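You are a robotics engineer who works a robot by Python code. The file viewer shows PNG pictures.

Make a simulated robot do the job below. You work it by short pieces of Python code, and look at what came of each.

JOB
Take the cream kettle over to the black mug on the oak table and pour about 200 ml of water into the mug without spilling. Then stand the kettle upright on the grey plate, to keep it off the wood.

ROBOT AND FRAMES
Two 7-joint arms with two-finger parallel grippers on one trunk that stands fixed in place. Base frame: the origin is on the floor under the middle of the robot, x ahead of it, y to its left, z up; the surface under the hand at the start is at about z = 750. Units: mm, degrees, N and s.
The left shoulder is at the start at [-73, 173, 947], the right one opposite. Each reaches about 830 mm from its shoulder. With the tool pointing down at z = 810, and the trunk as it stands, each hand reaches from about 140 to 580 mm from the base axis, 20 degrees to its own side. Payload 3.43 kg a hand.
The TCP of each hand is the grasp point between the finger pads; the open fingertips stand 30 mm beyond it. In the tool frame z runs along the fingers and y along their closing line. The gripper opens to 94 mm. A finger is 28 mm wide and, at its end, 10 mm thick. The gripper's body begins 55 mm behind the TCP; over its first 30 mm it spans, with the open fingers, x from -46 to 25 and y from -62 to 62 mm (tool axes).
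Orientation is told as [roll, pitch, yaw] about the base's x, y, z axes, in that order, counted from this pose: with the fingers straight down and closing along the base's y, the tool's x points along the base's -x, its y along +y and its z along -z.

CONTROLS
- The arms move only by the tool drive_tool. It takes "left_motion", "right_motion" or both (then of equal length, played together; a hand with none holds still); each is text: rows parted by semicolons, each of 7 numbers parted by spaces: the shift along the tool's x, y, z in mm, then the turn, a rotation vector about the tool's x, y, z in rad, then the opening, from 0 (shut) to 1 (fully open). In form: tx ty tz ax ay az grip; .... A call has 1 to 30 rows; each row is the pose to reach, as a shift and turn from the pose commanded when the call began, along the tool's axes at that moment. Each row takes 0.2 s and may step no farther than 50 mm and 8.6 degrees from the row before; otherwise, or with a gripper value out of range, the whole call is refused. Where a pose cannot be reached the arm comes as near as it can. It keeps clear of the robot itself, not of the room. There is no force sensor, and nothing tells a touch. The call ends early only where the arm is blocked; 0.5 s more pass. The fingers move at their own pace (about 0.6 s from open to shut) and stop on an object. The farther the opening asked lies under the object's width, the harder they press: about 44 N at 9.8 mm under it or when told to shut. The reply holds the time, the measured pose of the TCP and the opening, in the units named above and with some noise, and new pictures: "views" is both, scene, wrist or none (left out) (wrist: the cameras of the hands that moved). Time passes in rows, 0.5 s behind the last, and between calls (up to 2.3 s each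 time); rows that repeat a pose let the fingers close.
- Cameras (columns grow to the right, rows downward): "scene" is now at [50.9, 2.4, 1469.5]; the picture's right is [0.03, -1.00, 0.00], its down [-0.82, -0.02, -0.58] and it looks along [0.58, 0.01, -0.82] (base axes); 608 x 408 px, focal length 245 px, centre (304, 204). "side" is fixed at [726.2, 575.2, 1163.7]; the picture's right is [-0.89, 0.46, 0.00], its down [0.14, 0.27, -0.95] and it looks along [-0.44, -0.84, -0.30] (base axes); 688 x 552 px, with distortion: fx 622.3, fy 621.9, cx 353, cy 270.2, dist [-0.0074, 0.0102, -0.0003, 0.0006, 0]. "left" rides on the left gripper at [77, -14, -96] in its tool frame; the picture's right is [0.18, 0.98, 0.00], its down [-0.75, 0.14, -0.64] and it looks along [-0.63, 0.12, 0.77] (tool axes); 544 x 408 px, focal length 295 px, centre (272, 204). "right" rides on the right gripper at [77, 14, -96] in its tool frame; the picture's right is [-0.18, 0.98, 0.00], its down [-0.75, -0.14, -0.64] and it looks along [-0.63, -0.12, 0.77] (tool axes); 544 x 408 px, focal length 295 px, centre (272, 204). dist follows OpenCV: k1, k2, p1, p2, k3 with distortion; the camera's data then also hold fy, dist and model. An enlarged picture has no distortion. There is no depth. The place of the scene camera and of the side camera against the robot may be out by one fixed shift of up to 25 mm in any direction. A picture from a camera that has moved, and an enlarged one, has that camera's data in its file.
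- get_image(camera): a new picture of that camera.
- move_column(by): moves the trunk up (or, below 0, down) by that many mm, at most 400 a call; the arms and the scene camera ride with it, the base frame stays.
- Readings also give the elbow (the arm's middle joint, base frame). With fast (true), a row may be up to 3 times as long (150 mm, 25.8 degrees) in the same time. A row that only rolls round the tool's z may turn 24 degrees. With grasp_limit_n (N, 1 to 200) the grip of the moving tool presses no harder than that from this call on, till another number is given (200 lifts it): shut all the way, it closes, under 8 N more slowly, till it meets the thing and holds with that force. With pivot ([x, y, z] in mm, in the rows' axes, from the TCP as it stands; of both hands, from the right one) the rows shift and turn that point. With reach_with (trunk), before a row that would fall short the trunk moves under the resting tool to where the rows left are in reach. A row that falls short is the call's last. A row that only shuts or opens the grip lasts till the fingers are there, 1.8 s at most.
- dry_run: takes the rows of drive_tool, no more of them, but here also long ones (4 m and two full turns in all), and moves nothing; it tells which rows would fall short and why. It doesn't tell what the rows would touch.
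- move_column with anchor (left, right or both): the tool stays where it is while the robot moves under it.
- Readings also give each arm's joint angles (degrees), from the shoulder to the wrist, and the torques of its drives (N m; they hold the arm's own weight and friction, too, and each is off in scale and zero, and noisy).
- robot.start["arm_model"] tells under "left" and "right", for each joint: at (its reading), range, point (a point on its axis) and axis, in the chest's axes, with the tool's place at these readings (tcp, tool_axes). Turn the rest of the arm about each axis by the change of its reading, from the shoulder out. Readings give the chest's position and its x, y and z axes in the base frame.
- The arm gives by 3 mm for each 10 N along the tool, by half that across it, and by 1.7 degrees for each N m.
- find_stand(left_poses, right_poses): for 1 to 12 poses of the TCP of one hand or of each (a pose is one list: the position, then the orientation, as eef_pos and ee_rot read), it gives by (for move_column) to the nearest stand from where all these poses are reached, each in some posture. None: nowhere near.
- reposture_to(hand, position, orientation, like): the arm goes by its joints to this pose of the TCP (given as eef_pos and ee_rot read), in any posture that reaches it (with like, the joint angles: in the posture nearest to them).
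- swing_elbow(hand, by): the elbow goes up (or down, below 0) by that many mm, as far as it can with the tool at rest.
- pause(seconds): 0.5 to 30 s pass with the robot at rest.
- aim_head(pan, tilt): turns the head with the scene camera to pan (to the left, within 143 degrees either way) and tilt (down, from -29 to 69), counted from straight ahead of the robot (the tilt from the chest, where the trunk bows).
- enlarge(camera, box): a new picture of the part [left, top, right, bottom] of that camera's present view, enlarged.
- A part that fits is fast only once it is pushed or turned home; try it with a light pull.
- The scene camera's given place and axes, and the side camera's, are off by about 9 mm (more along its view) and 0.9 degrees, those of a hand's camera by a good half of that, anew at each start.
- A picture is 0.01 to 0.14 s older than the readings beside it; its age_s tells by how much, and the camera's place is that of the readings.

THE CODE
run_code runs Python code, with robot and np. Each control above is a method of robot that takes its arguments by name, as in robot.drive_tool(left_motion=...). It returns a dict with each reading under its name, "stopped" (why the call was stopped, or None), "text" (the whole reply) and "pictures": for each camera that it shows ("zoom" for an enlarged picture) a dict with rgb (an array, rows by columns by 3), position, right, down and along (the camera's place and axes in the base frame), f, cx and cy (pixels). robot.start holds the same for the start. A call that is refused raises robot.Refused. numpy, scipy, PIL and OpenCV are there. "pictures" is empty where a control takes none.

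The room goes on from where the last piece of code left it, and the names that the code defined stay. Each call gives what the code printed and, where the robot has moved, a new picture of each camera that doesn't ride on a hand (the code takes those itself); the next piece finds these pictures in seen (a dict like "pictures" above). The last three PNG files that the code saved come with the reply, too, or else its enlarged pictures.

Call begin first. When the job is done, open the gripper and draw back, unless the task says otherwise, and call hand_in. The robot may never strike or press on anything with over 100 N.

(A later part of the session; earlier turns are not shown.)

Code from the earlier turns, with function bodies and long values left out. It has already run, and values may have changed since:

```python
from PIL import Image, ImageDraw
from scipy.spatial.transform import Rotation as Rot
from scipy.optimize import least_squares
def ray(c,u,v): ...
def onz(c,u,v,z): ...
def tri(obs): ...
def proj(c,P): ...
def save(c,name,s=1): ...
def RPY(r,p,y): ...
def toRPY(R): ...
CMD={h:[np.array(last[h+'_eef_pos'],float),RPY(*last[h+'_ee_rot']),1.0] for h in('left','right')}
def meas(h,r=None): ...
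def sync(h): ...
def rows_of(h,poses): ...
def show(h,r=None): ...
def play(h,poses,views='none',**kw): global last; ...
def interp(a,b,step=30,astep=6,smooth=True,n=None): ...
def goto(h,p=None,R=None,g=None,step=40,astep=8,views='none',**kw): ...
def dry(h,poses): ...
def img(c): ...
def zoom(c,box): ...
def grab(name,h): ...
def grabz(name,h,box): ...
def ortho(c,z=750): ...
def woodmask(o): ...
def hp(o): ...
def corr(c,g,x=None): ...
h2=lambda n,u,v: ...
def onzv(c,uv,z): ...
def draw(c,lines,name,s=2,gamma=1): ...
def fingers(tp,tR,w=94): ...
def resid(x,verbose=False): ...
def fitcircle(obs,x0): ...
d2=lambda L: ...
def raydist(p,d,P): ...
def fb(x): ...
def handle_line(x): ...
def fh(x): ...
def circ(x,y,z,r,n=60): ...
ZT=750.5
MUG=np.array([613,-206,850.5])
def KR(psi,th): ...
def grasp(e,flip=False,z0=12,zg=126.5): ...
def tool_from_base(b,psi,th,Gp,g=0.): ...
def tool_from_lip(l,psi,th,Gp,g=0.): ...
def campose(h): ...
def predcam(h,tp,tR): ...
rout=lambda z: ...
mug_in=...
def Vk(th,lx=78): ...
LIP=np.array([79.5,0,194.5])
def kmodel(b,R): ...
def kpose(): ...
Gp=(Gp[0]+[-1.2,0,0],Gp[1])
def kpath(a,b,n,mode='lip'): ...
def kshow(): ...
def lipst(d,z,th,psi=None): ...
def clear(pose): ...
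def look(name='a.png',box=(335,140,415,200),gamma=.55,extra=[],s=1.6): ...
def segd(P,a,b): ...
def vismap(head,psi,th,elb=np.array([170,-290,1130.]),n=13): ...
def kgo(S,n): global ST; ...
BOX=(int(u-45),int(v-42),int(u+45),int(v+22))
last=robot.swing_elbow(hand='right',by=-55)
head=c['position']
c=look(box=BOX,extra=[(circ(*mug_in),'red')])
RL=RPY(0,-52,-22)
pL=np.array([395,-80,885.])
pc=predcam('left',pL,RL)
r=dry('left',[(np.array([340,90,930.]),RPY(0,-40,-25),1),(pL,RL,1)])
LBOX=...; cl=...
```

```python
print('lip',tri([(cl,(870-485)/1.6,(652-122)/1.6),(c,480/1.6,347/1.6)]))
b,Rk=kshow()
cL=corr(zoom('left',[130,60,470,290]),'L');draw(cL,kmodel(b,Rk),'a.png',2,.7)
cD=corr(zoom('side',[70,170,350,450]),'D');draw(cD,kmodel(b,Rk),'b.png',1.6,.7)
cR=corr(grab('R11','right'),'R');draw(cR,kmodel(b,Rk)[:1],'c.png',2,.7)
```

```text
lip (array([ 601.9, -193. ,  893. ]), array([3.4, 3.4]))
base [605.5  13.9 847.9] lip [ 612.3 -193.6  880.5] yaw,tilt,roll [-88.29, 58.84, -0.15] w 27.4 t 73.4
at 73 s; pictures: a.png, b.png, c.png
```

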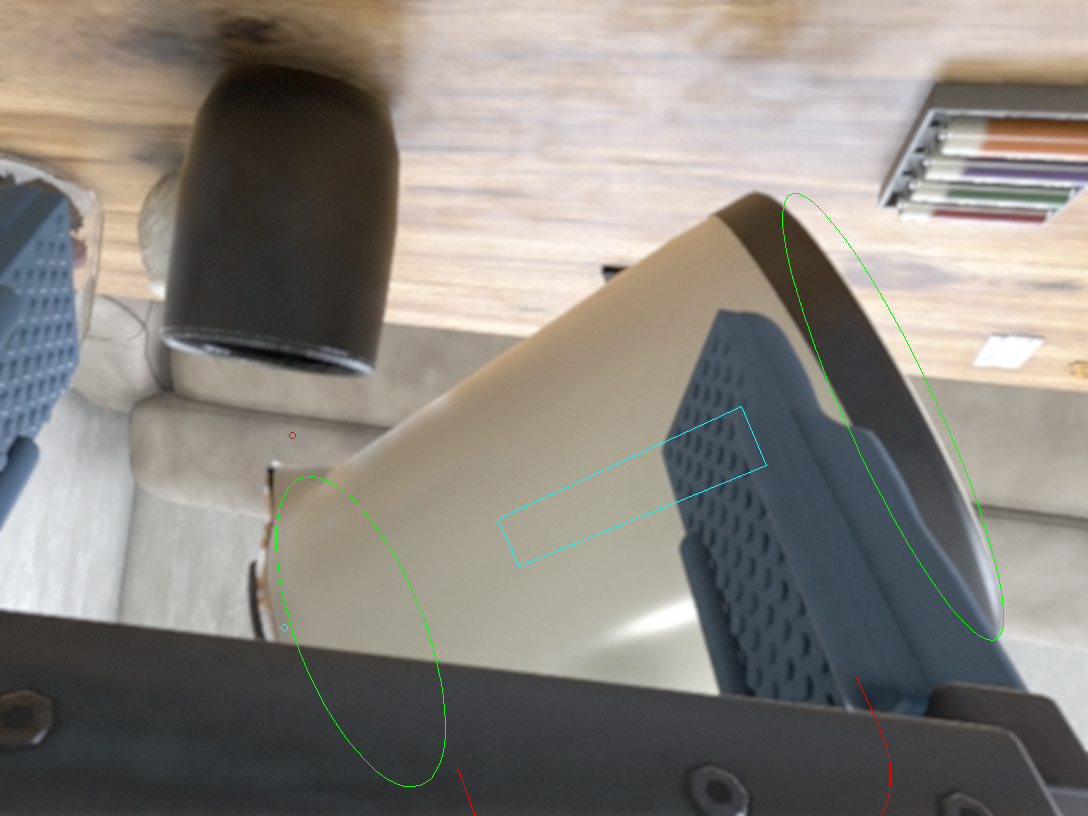

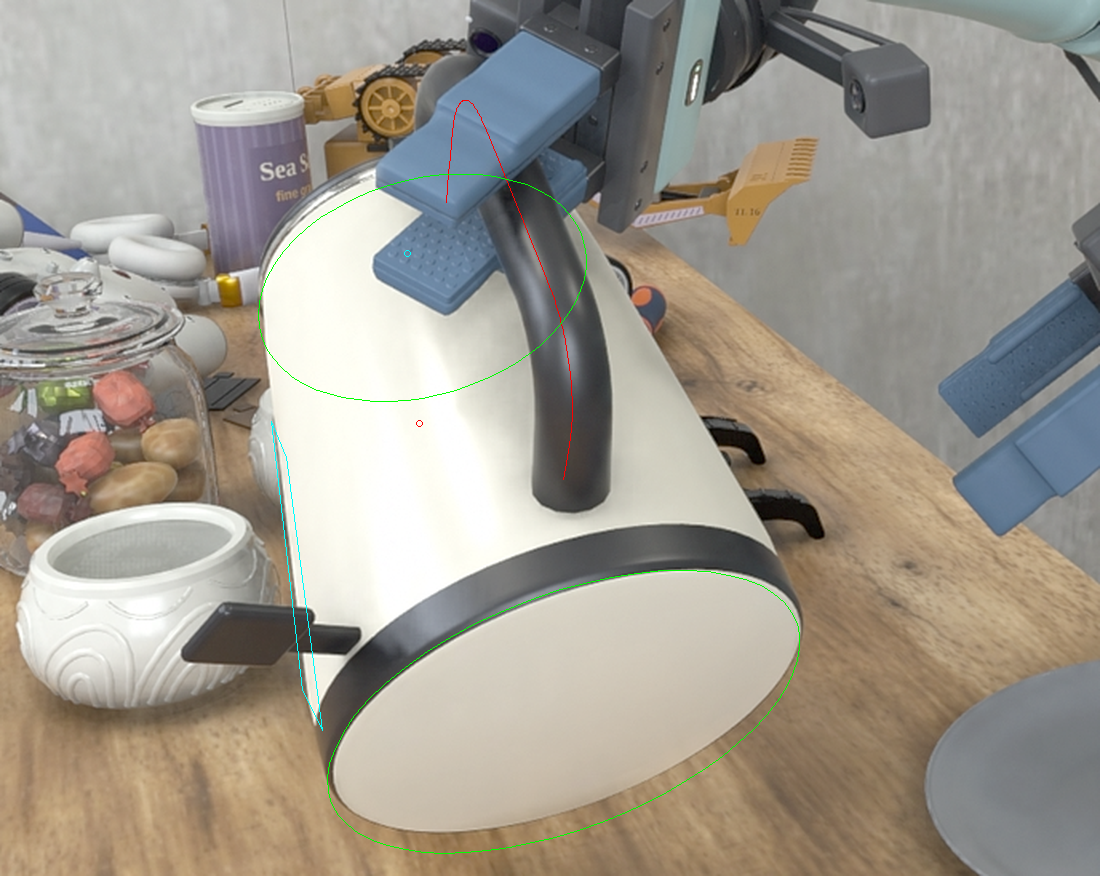

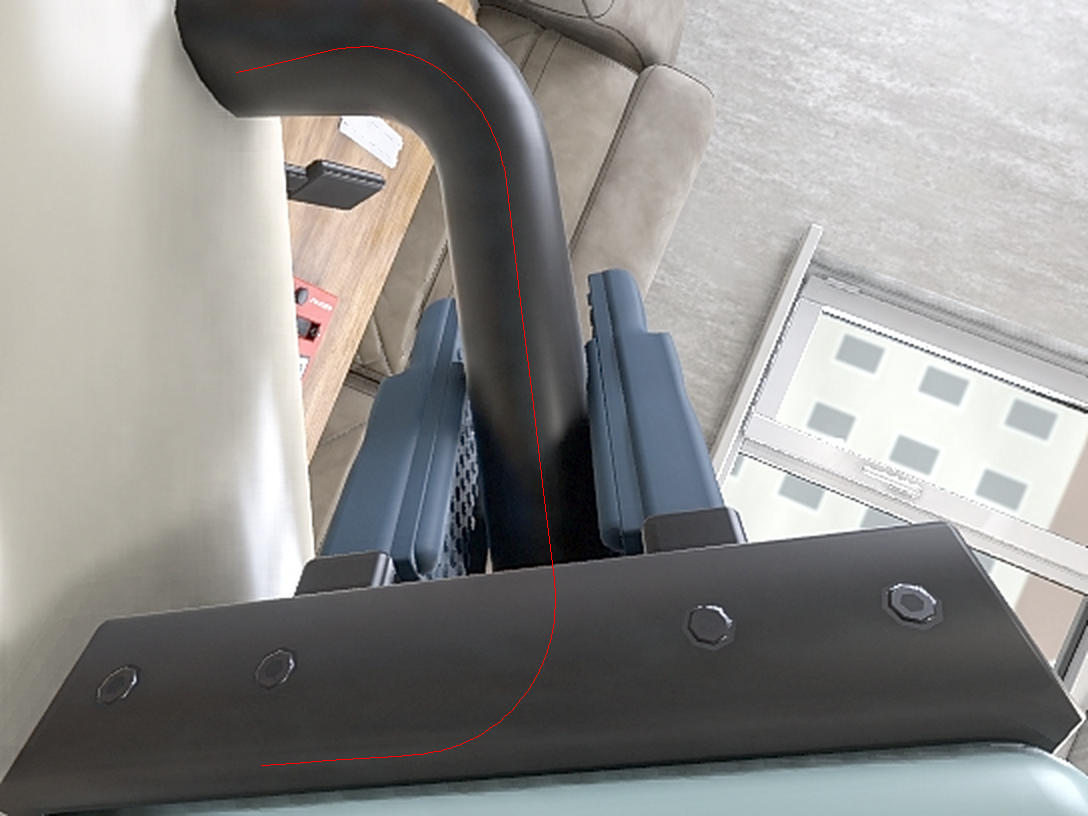

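```python
silD=[(u/1.6,v/1.6) for u,v in[(268,370),(290,560),(308,680),(620,270),(690,390),(745,490)]]
baseD=[(u/1.6,v/1.6) for u,v in[(333,775),(440,832),(600,797),(720,730),(799,635),(700,570),(560,596),(420,665)]]
silL=d2([(400,422),(540,330),(680,238)])
def kfit(x,b0,R0k):
    piv=b0+R0k@np.array([-125.3,0,125]);Rn=R0k@Rot.from_rotvec(np.radians(x[:3])).as_matrix()
    return piv+R0k@x[3:6]-Rn@np.array([-125.3,0,125]),Rn
def fk(x):
    bn,Rn=kfit(x,b,Rk);r=[]
    for cam,L in((cD,silD),(cL,silL)):
        for u,v in L:
            p,d=ray(cam,u,v);P=(p+d*np.linspace(200,900,1400)[:,None]-bn)@Rn;P=P[(P[:,2]>10)&(P[:,2]<200)]
            r.append(np.min(np.hypot(P[:,0],P[:,1])-rout(P[:,2]+ZT)))
    for u,v in baseD:
        p,d=ray(cD,u,v);p=(p-bn)@Rn;d=d@Rn;P=p-d*p[2]/d[2];r.append(np.hypot(*P[:2])-x[6])
    p,d=ray(cl,(870-485)/1.6,(652-122)/1.6);r+=list(np.cross(bn+Rn@LIP-p,d)*2)
    return np.r_[r,x[3:6]/1.5,(x[6]-76)/2]
s=least_squares(fk,[0,-3,0,0,0,0,76],diff_step=1e-2,x_scale=1);print(s.x,np.round(s.fun,1))
bn,Rn=kfit(s.x,b,Rk);print(bn,bn+Rn@LIP,Rot.from_matrix(Rn).as_euler('ZYX',degrees=True))
draw(cL,kmodel(bn,Rn),'a.png',2,.7);draw(cD,kmodel(bn,Rn),'b.png',1.6,.7);draw(c,[([bn+Rn@LIP],'red'),(circ(*mug_in),'red')],'c.png',1.6,.6)
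```

```text
[-0.6 -3.4 -1.7 -2.8  1.7 -0.8 76.2] [-0.1  0.8  0.   1.   1.3  0.5  0.6 -1.1 -2.7  1.4  2.1  0.2 -2.5  0.5  0.4 -1.  -1.1  0.  -0.  -1.2 -1.9  1.1 -0.6  0.1]
[602.3   5.6 847.7] [ 609.  -199.6  892.7] [-91.2  55.4  -3.3]
at 73 s; pictures: a.png, b.png, c.png
```

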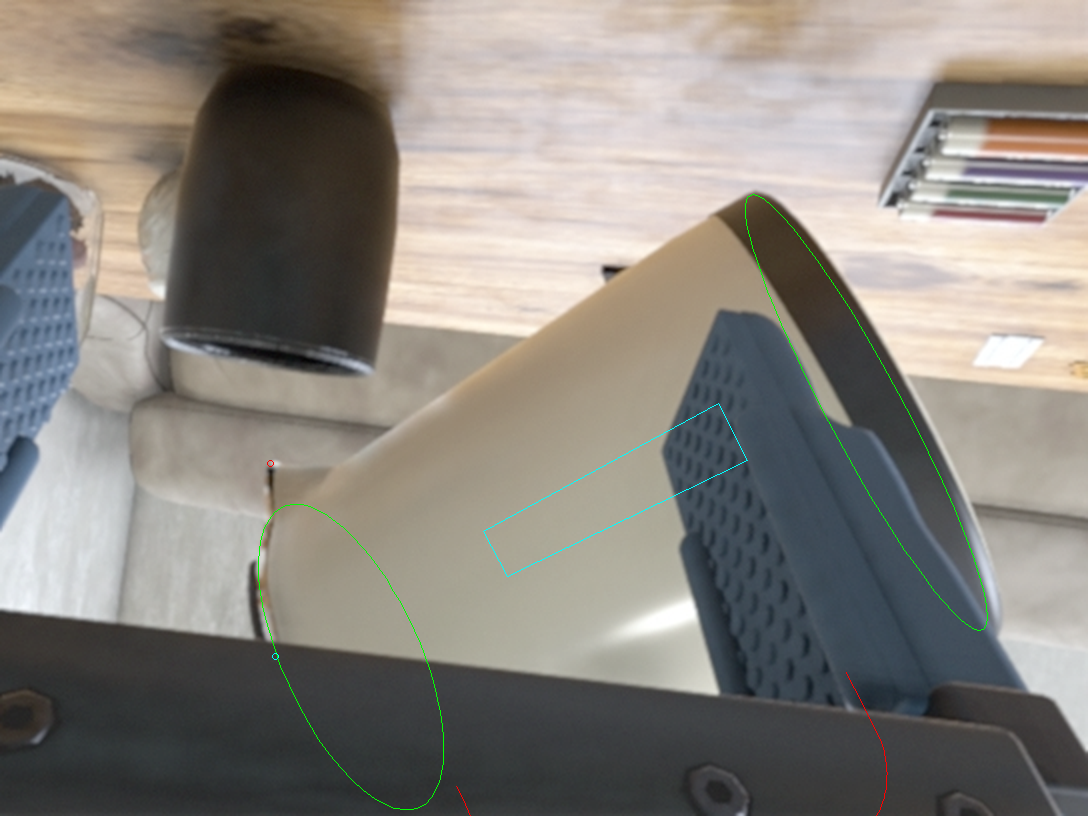

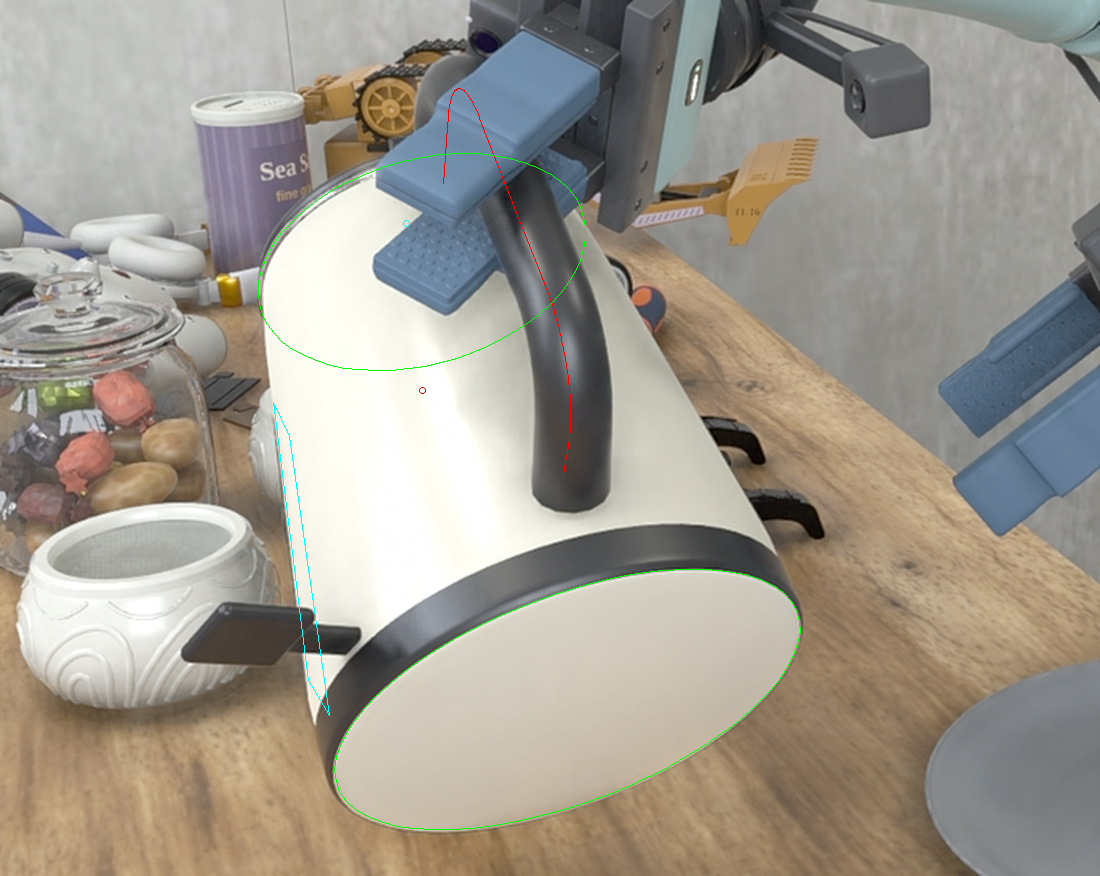

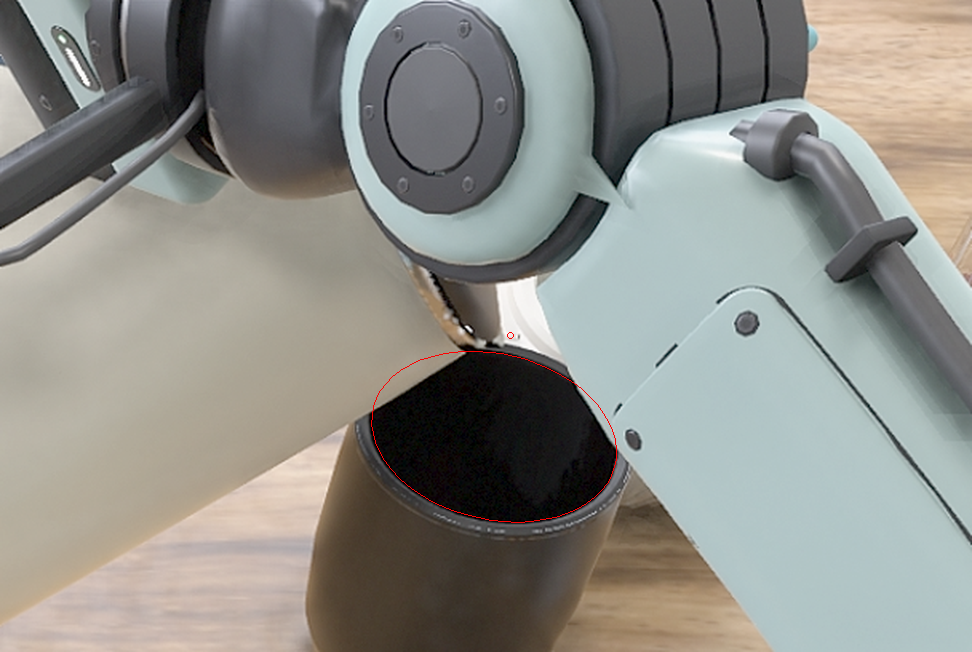

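```python
Gp_up=Gp
Rn2=Rk@Rot.from_euler('y',-3.4,degrees=True).as_matrix();bn2=np.array([606.5,-197.5,892.3])-Rn2@LIP
tp,tR=meas('right');Gp=(Rn2.T@(tp-bn2),Rn2.T@tR)
Rc=CMD['right'][1]@Gp[1].T;lc=CMD['right'][0]-Rc@Gp[0]+Rc@LIP;e=Rot.from_matrix(Rc).as_euler('ZYX',degrees=True);print(lc,e)
ST=np.r_[lc,e[0],e[1]]
def zlip(th): return float(np.interp(th,[55,60,64,68],[890,877,869,866]))
def duo(name,tag=''):
    a=zoom('scene',(BOX[0]+15,BOX[1]+18,BOX[2]-15,BOX[3]-2));l=zoom('left',LBOX)
    A=(255*(a['rgb']/255.)**.55).astype(np.uint8);Lm=(255*(l['rgb'][::-1,::-1]/255.)**.8).astype(np.uint8)
    im=Image.fromarray(np.hstack([A,Lm]));ImageDraw.Draw(im).text((5,5),'%s t=%s'%(tag,last['time_s']),fill='red');im.save(name)
    return corr(a,'S'),corr(l,'L')
LOG=[]
kgo(lipst(13,zlip(59),59),10);LOG.append((59,duo('a.png','59')))
kgo(lipst(13,zlip(60.5),60.5),6);LOG.append((60.5,duo('b.png','60.5')))
```

```text
[ 606.8 -197.   891.8] [-88.   55.6   0. ]
t 75.6 right [622.6, -24.0, 1014.3] [71.2, -21.0, -44.7] w 27.4 q [10.4, 46.5, 67.3, 50.9, -50.4, 32.3, 50.9] tau [-11.75, -27.55, 10.43, -6.08, 0.53, -3.37, -0.12] elb [201.2, -257.3, 991.4] stopped None
base [606.3  14.6 848. ] lip [ 612.8 -192.8  881.1] yaw,tilt,roll [-88.23, 58.7, -0.01] w 27.4 t 75.6
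t 78.1 right [621.7, -28.8, 1013.8] [72.5, -19.7, -45.1] w 27.3 q [11.8, 46.7, 68.4, 51.8, -49.3, 31.2, 50.7] tau [-11.11, -27.92, 10.51, -5.85, 0.55, -3.33, -0.09] elb [202.5, -260.7, 991.0] stopped None
base [605.2  14.9 848.8] lip [ 611.9 -193.4  875.4] yaw,tilt,roll [-88.18, 60.48, -0.02] w 27.3 t 78.1
at 78 s; pictures: scene, side, a.png, b.png
```

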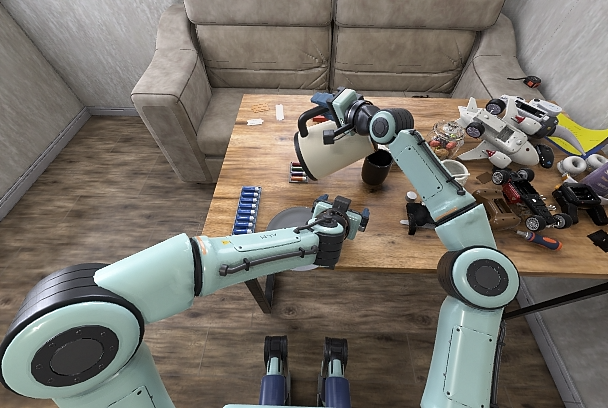

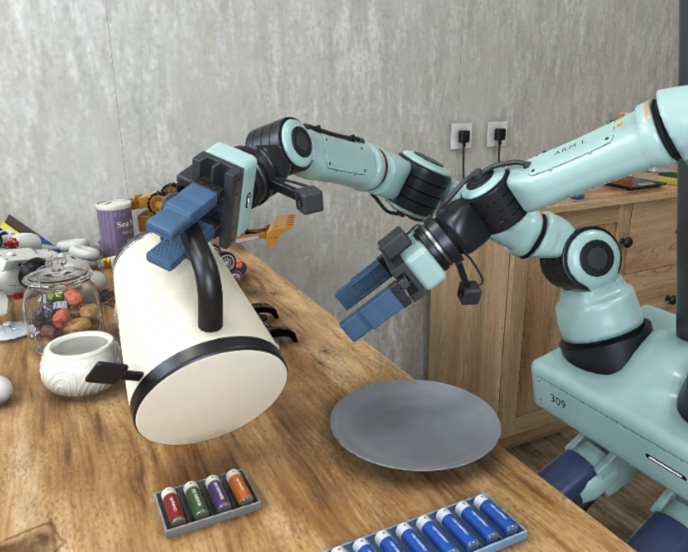

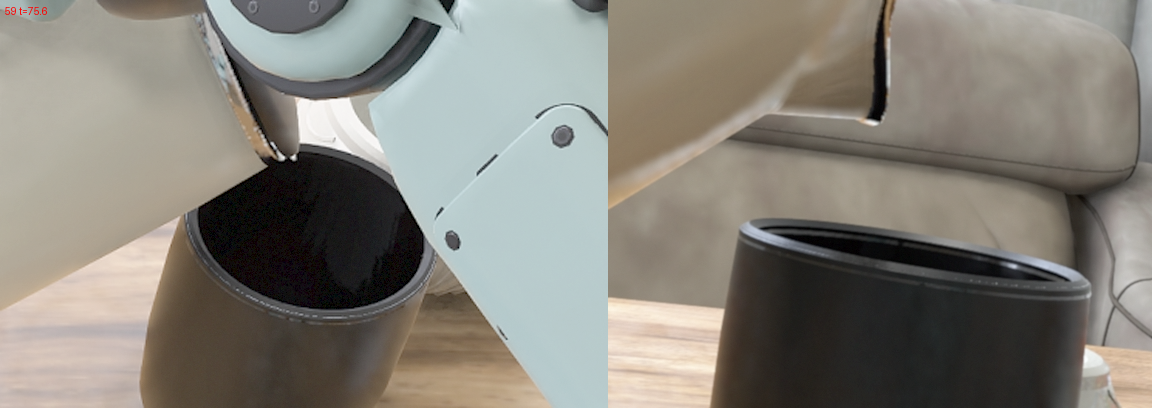

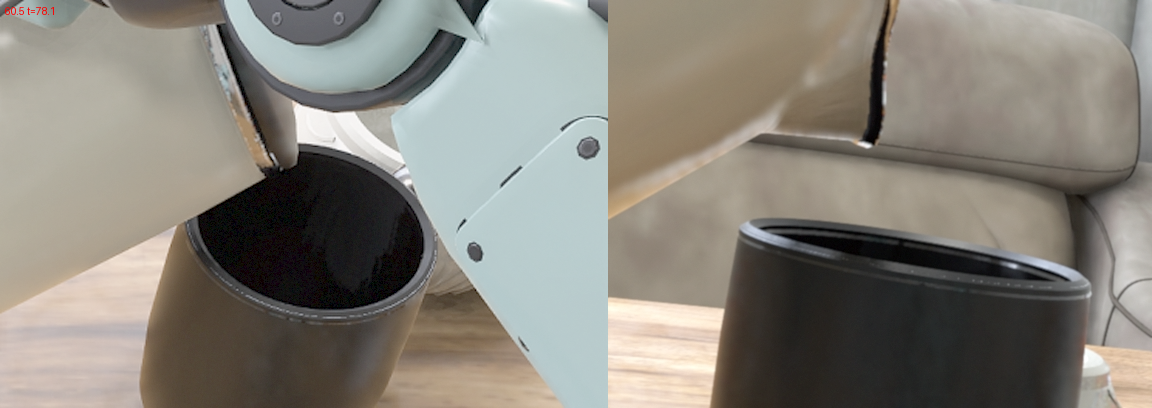

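```python
a,l=LOG[-1][1];print('lip',tri([(a,283,174),(l,544-(870-608),408-146)]))
for th,nm in((61.5,'a.png'),(62.5,'b.png'),(63.5,'c.png')):
    kgo(lipst(13,zlip(th),th),5);LOG.append((th,duo(nm,str(th))))
```

```text
lip (array([ 611.2, -191.8,  875. ]), array([1., 1.]))
t 80.0 right [621.3, -30.0, 1014.7] [73.0, -19.3, -45.2] w 27.3 q [12.1, 46.7, 68.8, 51.7, -48.8, 31.2, 50.6] tau [-9.59, -28.02, 11.25, -4.65, 0.8, -3.42, -0.1] elb [199.6, -262.2, 989.9] stopped None
base [604.9  15.5 850.1] lip [ 611.8 -193.1  874.5] yaw,tilt,roll [-87.99, 61.1, 0.13] w 27.3 t 80.0
t 81.9 right [621.7, -34.1, 1016.4] [74.0, -18.3, -45.5] w 27.3 q [13.2, 46.9, 69.8, 52.3, -47.9, 30.4, 50.4] tau [-10.91, -27.72, 11.66, -5.3, 0.83, -3.36, -0.11] elb [202.1, -268.9, 988.6] stopped None
base [605.2  15.3 853. ] lip [ 612.2 -193.8  872.4] yaw,tilt,roll [-87.93, 62.47, 0.17] w 27.3 t 81.9
t 83.8 right [620.6, -35.5, 1017.6] [74.5, -17.6, -45.5] w 27.3 q [13.5, 47.1, 70.4, 52.0, -47.3, 30.5, 50.0] tau [-10.27, -27.85, 11.45, -4.31, 0.88, -3.35, -0.04] elb [200.9, -267.6, 988.0] stopped None
base [603.5  16.3 855. ] lip [ 611.1 -193.1  871.3] yaw,tilt,roll [-88.01, 63.31, -0.1] w 27.3 t 83.8
at 84 s; pictures: scene, side, a.png, b.png, c.png
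```

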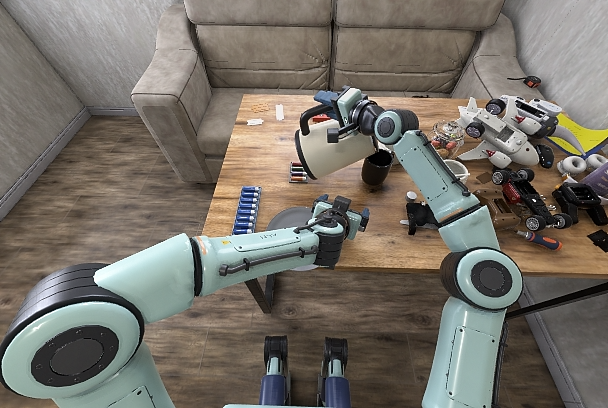

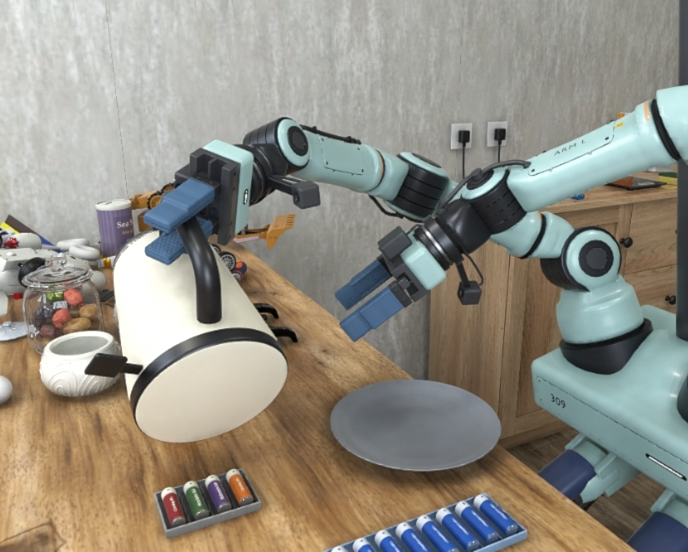

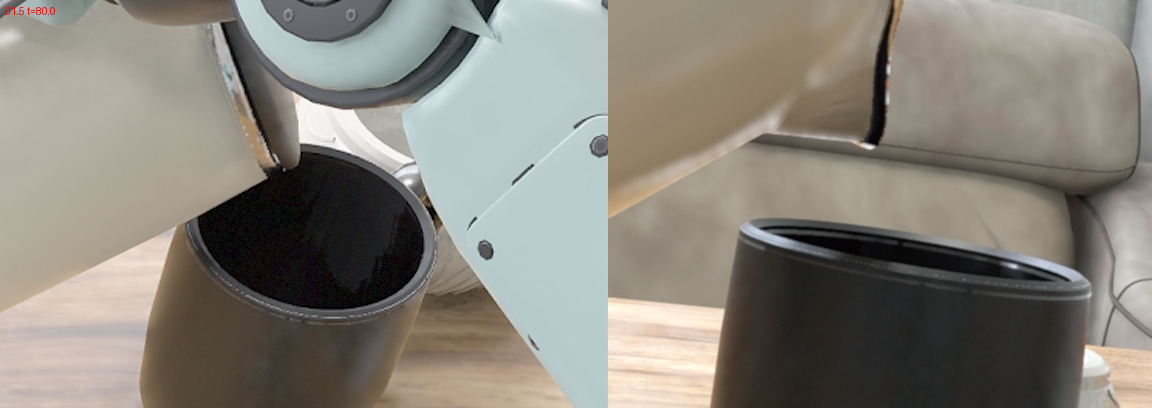

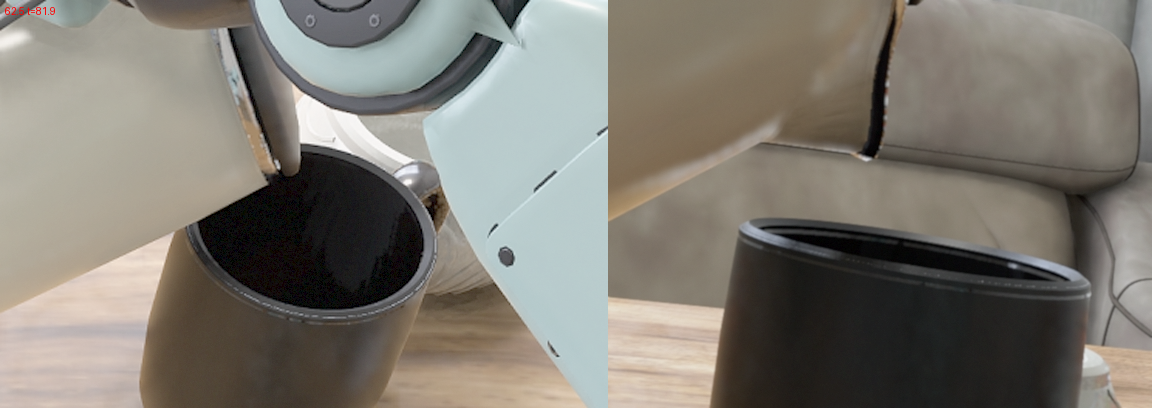

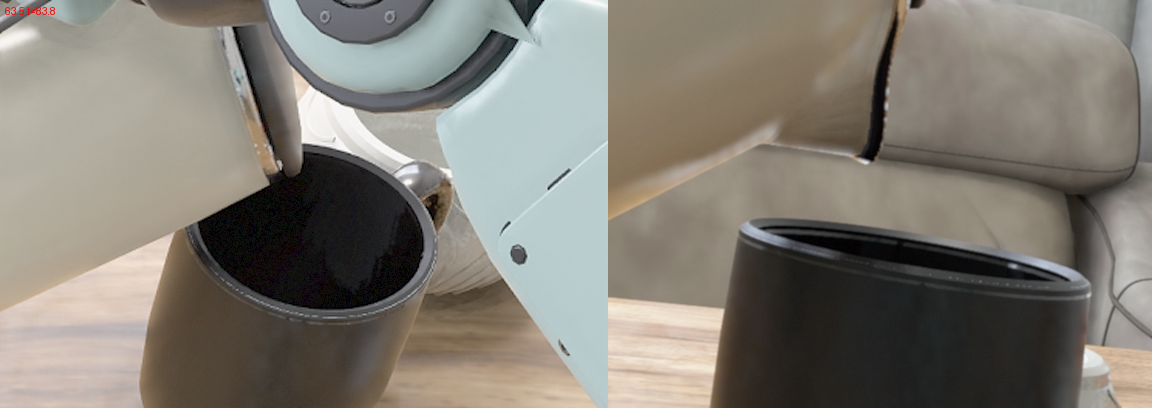

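```python
for th,nm in((64.5,'a.png'),(65.5,'b.png'),(66.5,'c.png')):
    kgo(lipst(11,zlip(th),th),5);LOG.append((th,duo(nm,str(th))))
```

```text
t 85.8 right [622.1, -40.8, 1019.7] [75.3, -16.7, -45.8] w 27.3 q [14.5, 47.4, 71.5, 52.1, -46.4, 30.3, 49.3] tau [-10.63, -27.15, 11.42, -5.01, 0.99, -3.32, -0.06] elb [200.4, -271.5, 984.9] stopped None
base [604.8  14.3 858.2] lip [ 612.2 -195.3  870.2] yaw,tilt,roll [-88.16, 64.49, -0.2] w 27.3 t 85.8
t 87.5 right [622.8, -42.7, 1019.1] [75.8, -16.3, -46.0] w 27.3 q [14.7, 47.6, 72.0, 51.8, -45.9, 30.4, 48.9] tau [-10.06, -27.78, 11.49, -4.89, 1.03, -3.32, 0.03] elb [200.5, -274.1, 984.8] stopped None
base [605.8  14.2 858.2] lip [ 612.9 -195.6  867.9] yaw,tilt,roll [-88.04, 65.11, 0.01] w 27.3 t 87.5
t 89.2 right [621.7, -45.6, 1022.7] [76.6, -15.6, -46.1] w 27.3 q [15.4, 47.8, 73.0, 51.9, -45.1, 30.1, 48.5] tau [-10.76, -27.75, 10.91, -4.53, 1.07, -3.34, 0.06] elb [202.0, -273.2, 983.1] stopped None
base [604.7  14.1 862.8] lip [ 612.3 -195.8  868.8] yaw,tilt,roll [-87.68, 66.14, 0.26] w 27.3 t 89.2
at 89 s; pictures: scene, side, a.png, b.png, c.png
```

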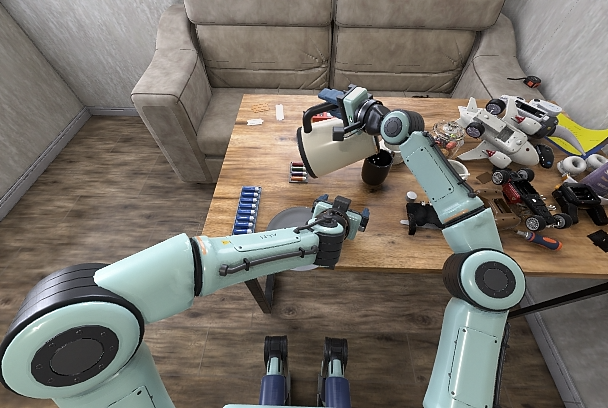

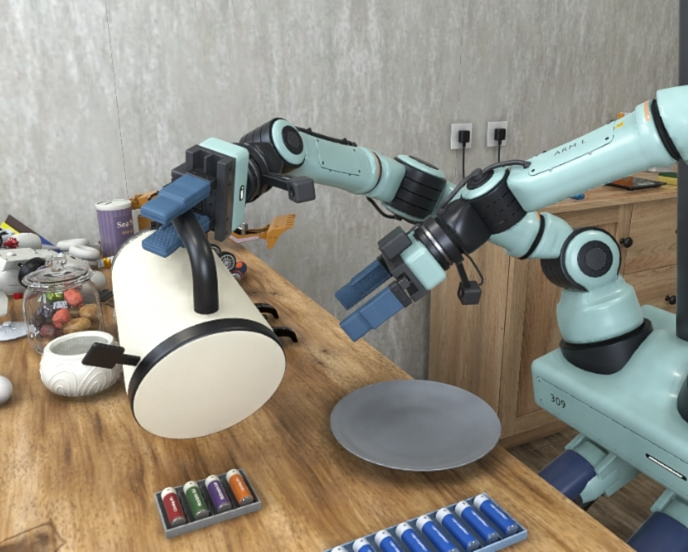

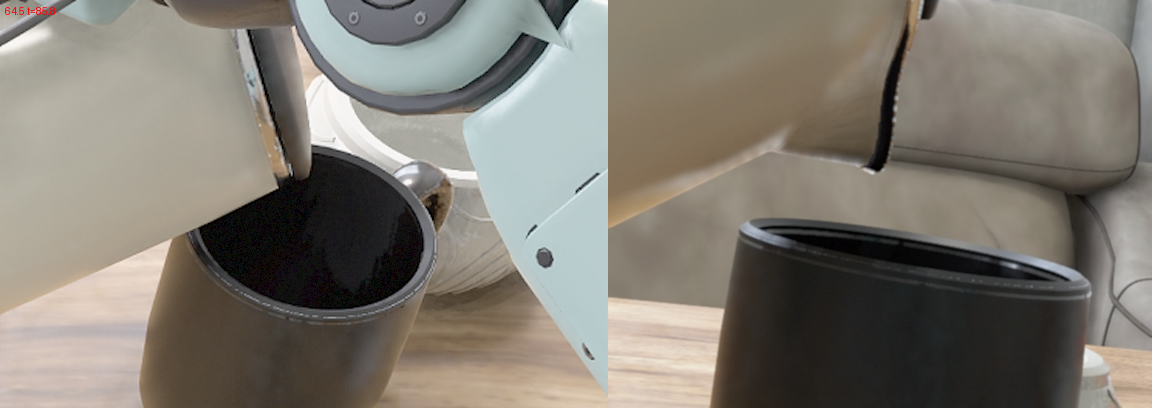

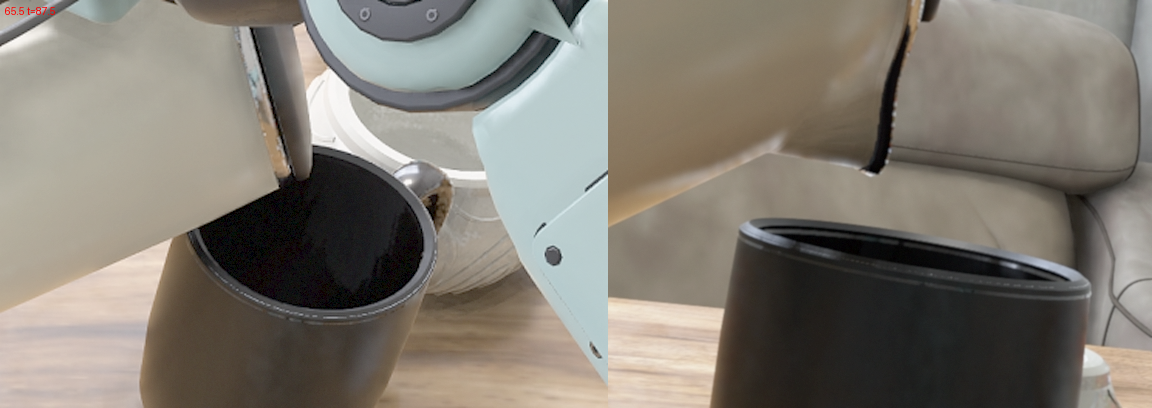

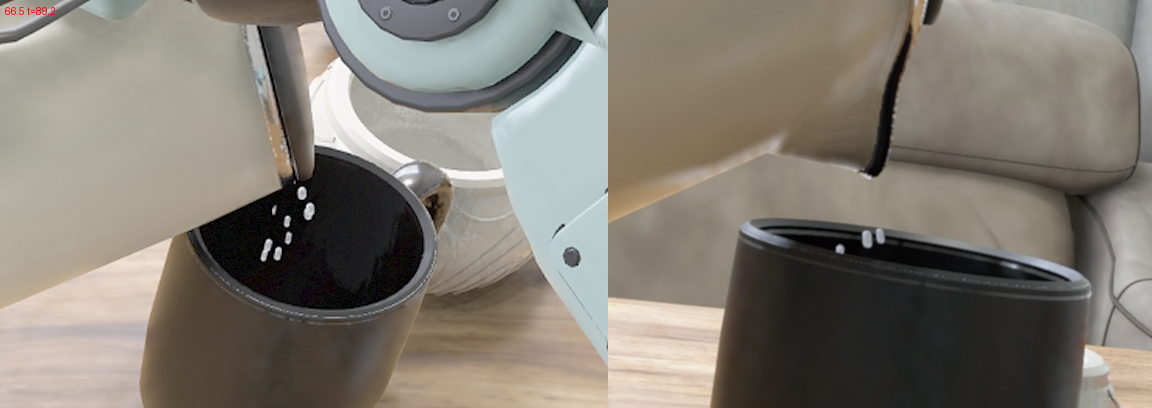

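```python
kgo(lipst(7,866,68.5),5);LOG.append((68.5,duo('a.png','68.5')))
last=robot.pause(seconds=1.5);LOG.append((68.5,duo('b.png','68.5')))
last=robot.pause(seconds=2);LOG.append((68.5,duo('c.png','68.5')));show('right');kshow()
```

```text
t 93.0 right [624.0, -53.5, 1024.8] [78.0, -14.0, -46.5] w 27.3 q [16.9, 48.2, 74.8, 51.9, -43.6, 29.9, 47.5] tau [-10.46, -26.92, 12.01, -4.42, 1.16, -3.17, 0.04] elb [200.3, -281.7, 981.4] stopped None
base [606.7  12.1 867.2] lip [ 614.2 -197.9  865.5] yaw,tilt,roll [-87.83, 68.24, 0.15] w 27.3 t 93.0
t 97.3 right [623.9, -53.2, 1024.9] [78.0, -14.0, -46.5] w 27.3 q [16.8, 48.2, 74.8, 51.9, -43.6, 30.0, 47.6] tau [-10.16, -26.72, 11.25, -4.39, 1.06, -3.23, 0.06] elb [200.3, -281.7, 981.4] stopped None
base [606.6  12.4 867.3] lip [ 614.1 -197.6  865.6] yaw,tilt,roll [-87.83, 68.24, 0.15] w 27.3 t 97.3
at 97 s; pictures: scene, side, a.png, b.png, c.png
```

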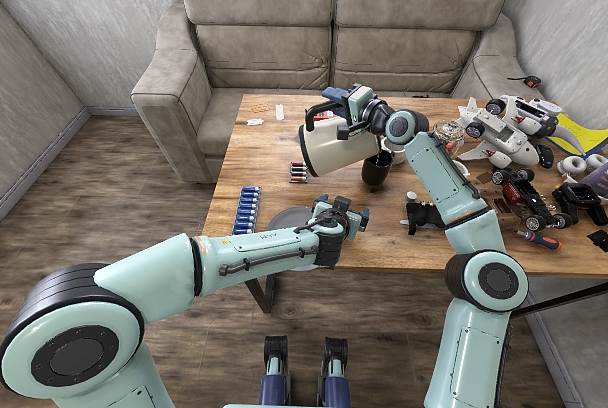

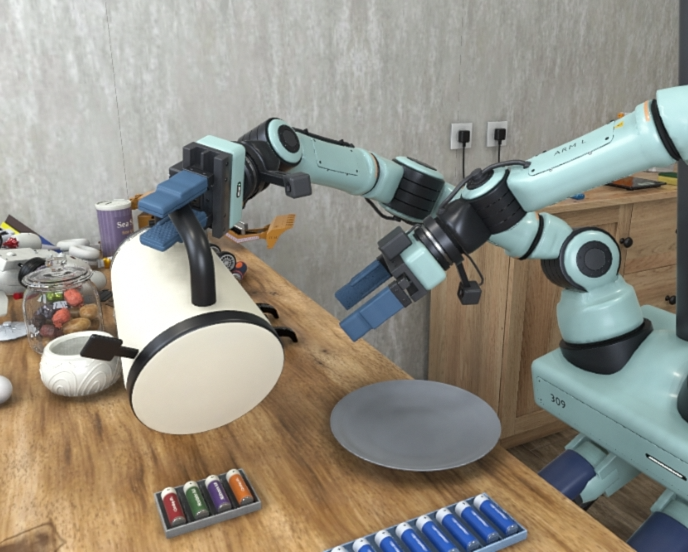

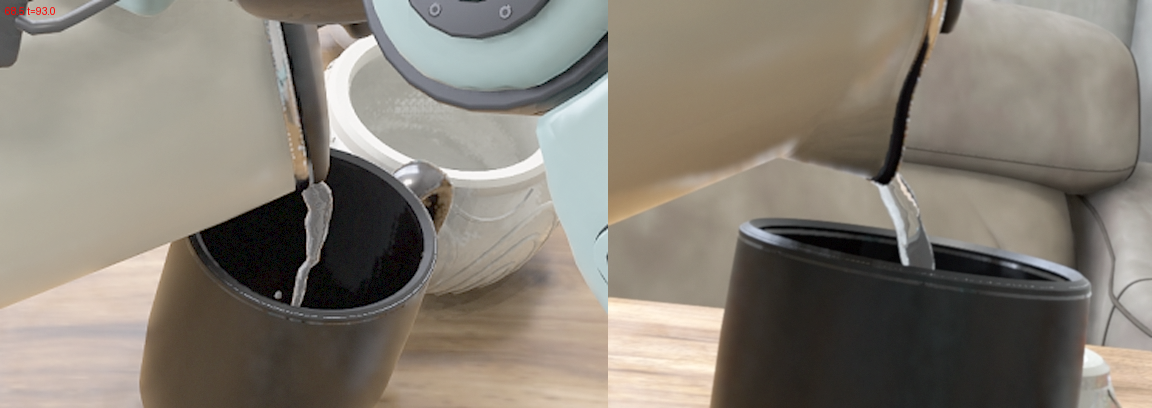

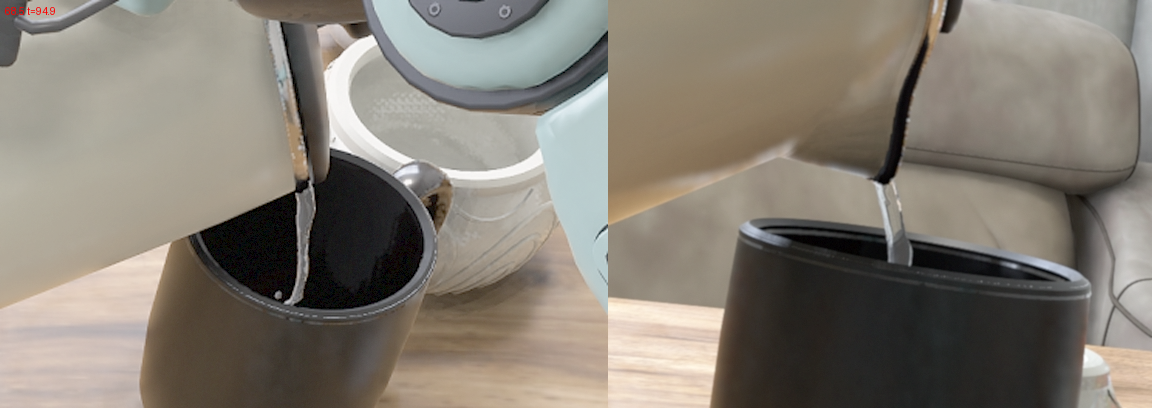

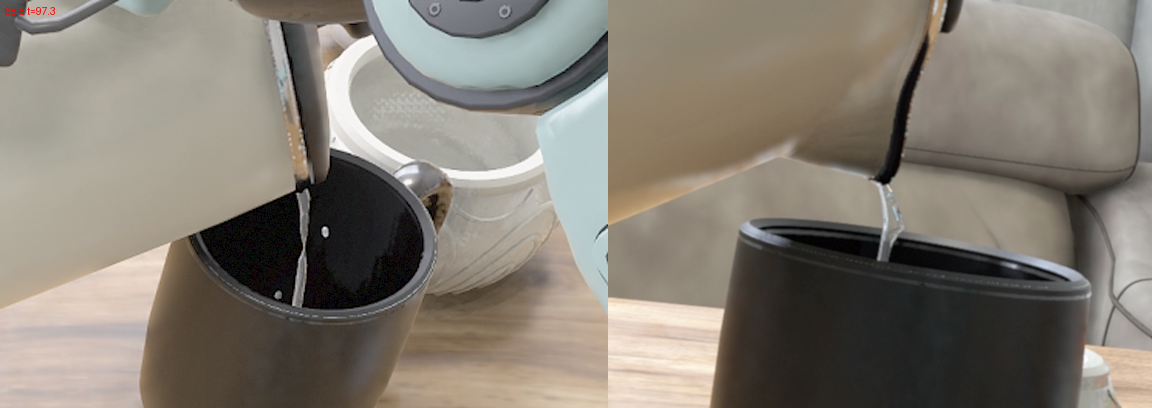

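```python
kgo(lipst(7,866,69.5),4);LOG.append((69.5,duo('a.png','69.5')))
last=robot.pause(seconds=3);LOG.append((69.5,duo('b.png','69.5')));show('right');kshow()
MB=(int(u) for u in ())
cs=corr(img('scene'),'S');u,v=proj(cs,MUG)[0];MB=(int(u-24),int(v-16),int(u+24),int(v+16))
def mugz(name,lv=(790,800,808),gamma=.45,n=1):
    cs=[zoom('scene',MB) for i in range(n)];c=corr(cs[0],'S');c['rgb']=np.mean([k['rgb'] for k in cs],0).astype(np.uint8)
    draw(c,[(circ(*mug_in),'red')]+[(circ(MUG[0],MUG[1],z,37)[50:]+circ(MUG[0],MUG[1],z,37)[:2],'lime') for z in lv],name,1.8,gamma);return c
cm=mugz('c.png')
```

```text
t 101.1 right [623.3, -56.2, 1030.3] [78.5, -12.8, -46.6] w 27.3 q [17.0, 48.4, 75.5, 51.0, -42.7, 30.7, 47.3] tau [-10.55, -27.1, 11.03, -4.12, 1.1, -3.18, 0.09] elb [199.7, -282.5, 977.1] stopped None
base [604.7  12.6 874.3] lip [ 612.2 -197.2  868.1] yaw,tilt,roll [-88.95, 69.46, -1.06] w 27.3 t 101.1
t 104.5 right [623.3, -56.0, 1030.2] [78.5, -12.9, -46.6] w 27.3 q [17.0, 48.4, 75.5, 51.0, -42.8, 30.6, 47.3] tau [-10.39, -26.81, 10.92, -3.71, 1.2, -3.11, 0.15] elb [199.8, -279.6, 979.2] stopped None
base [604.9  12.7 874.1] lip [ 612.4 -197.3  868.2] yaw,tilt,roll [-88.77, 69.38, -0.87] w 27.3 t 104.5
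at 105 s; pictures: scene, side, a.png, b.png, c.png
```

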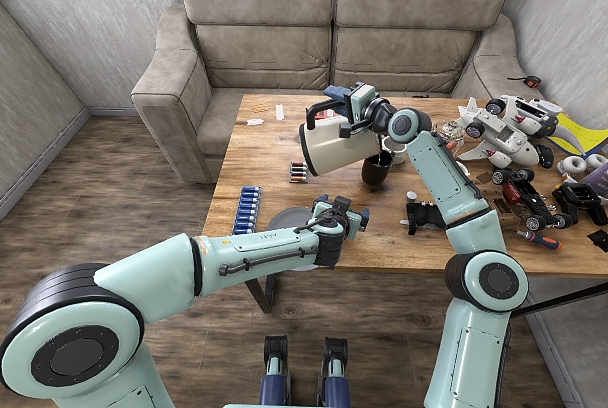

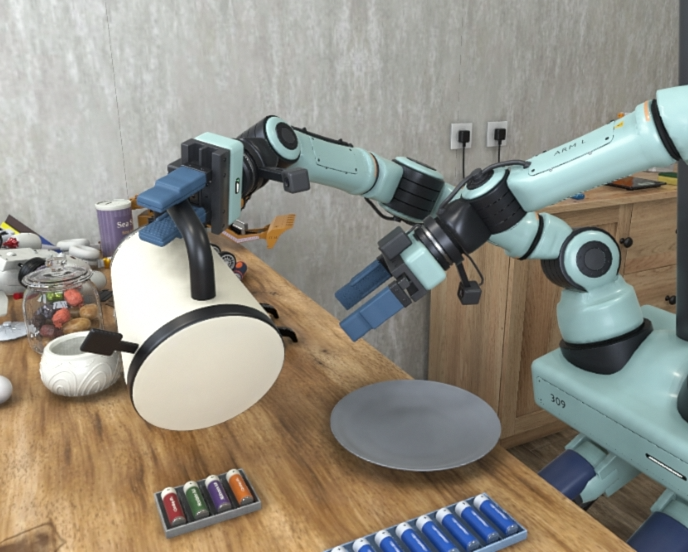

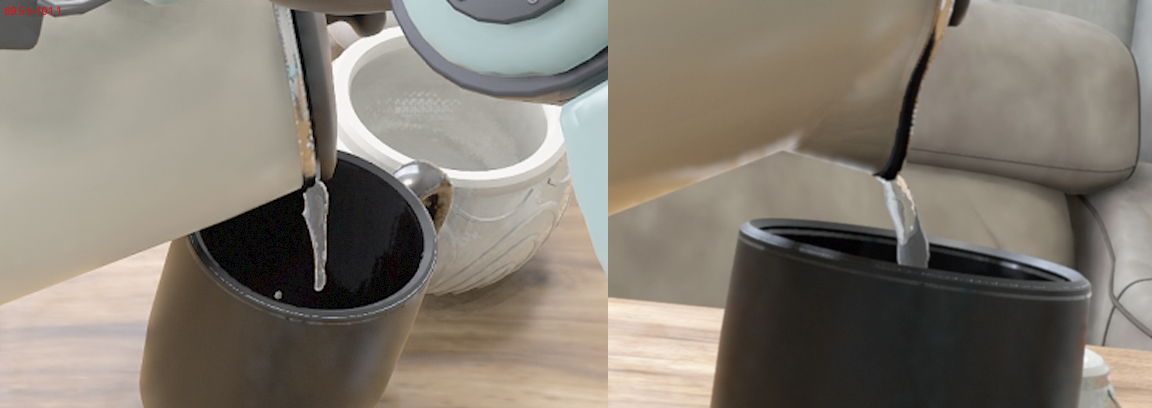

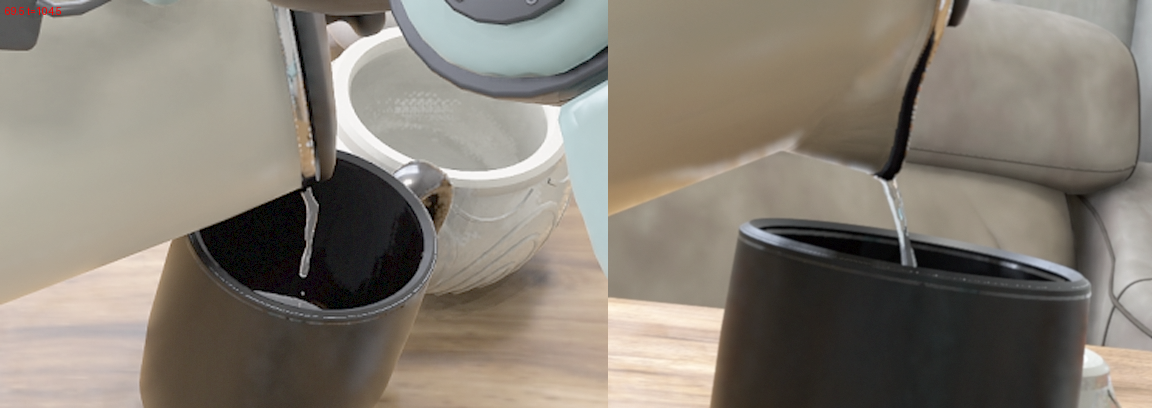

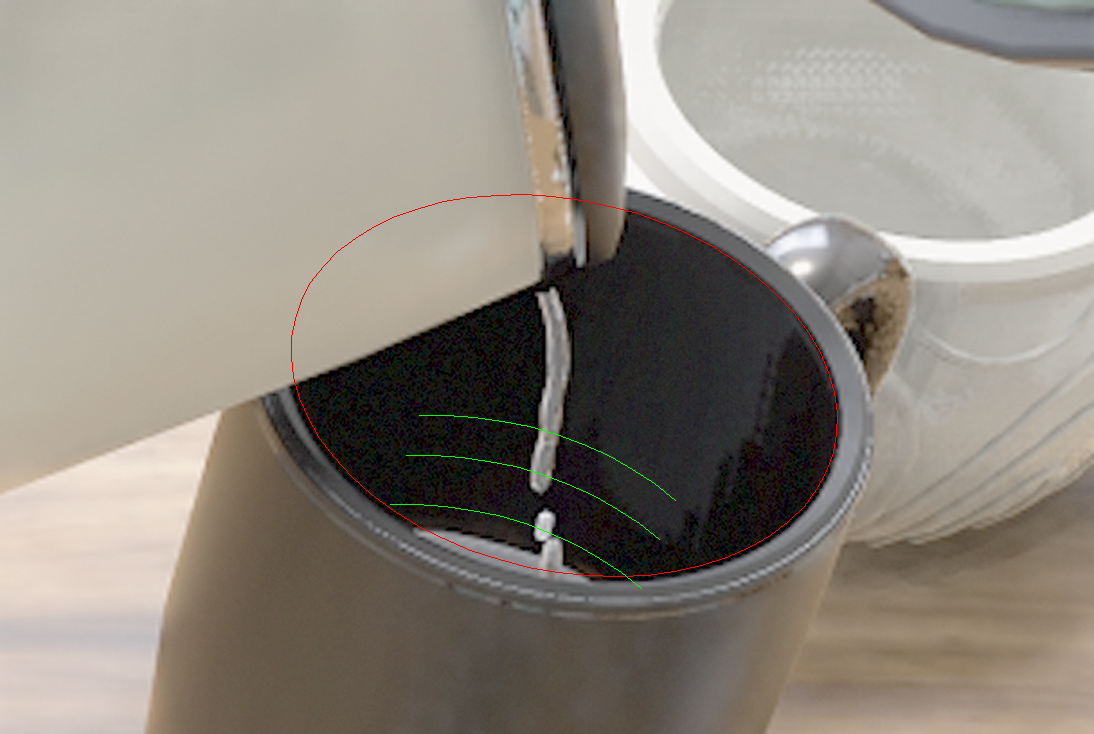

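```python
kgo(lipst(7,865,70.6),4);LOG.append((70.6,duo('a.png','70.6')))
last=robot.pause(seconds=3.5);show('right');kshow()
cm=mugz('c.png')
```

```text
t 108.8 right [622.5, -60.5, 1029.6] [79.6, -12.1, -46.7] w 27.3 q [18.2, 48.7, 76.6, 51.9, -42.0, 29.7, 46.9] tau [-9.3, -27.17, 11.3, -3.68, 1.21, -3.17, 0.12] elb [199.6, -286.0, 977.2] stopped None
base [604.6  11.7 875. ] lip [ 612.6 -198.   864.3] yaw,tilt,roll [-87.89, 70.7, -0.08] w 27.3 t 108.8
t 112.7 right [622.5, -60.6, 1029.7] [79.6, -12.1, -46.7] w 27.3 q [18.2, 48.7, 76.6, 51.9, -42.0, 29.8, 46.9] tau [-10.32, -26.09, 11.03, -3.75, 1.22, -3.06, 0.13] elb [199.6, -286.0, 977.2] stopped None
base [604.6  11.6 875.1] lip [ 612.6 -198.1  864.4] yaw,tilt,roll [-87.89, 70.7, -0.08] w 27.3 t 112.7
at 113 s; pictures: scene, side, a.png, c.png
```

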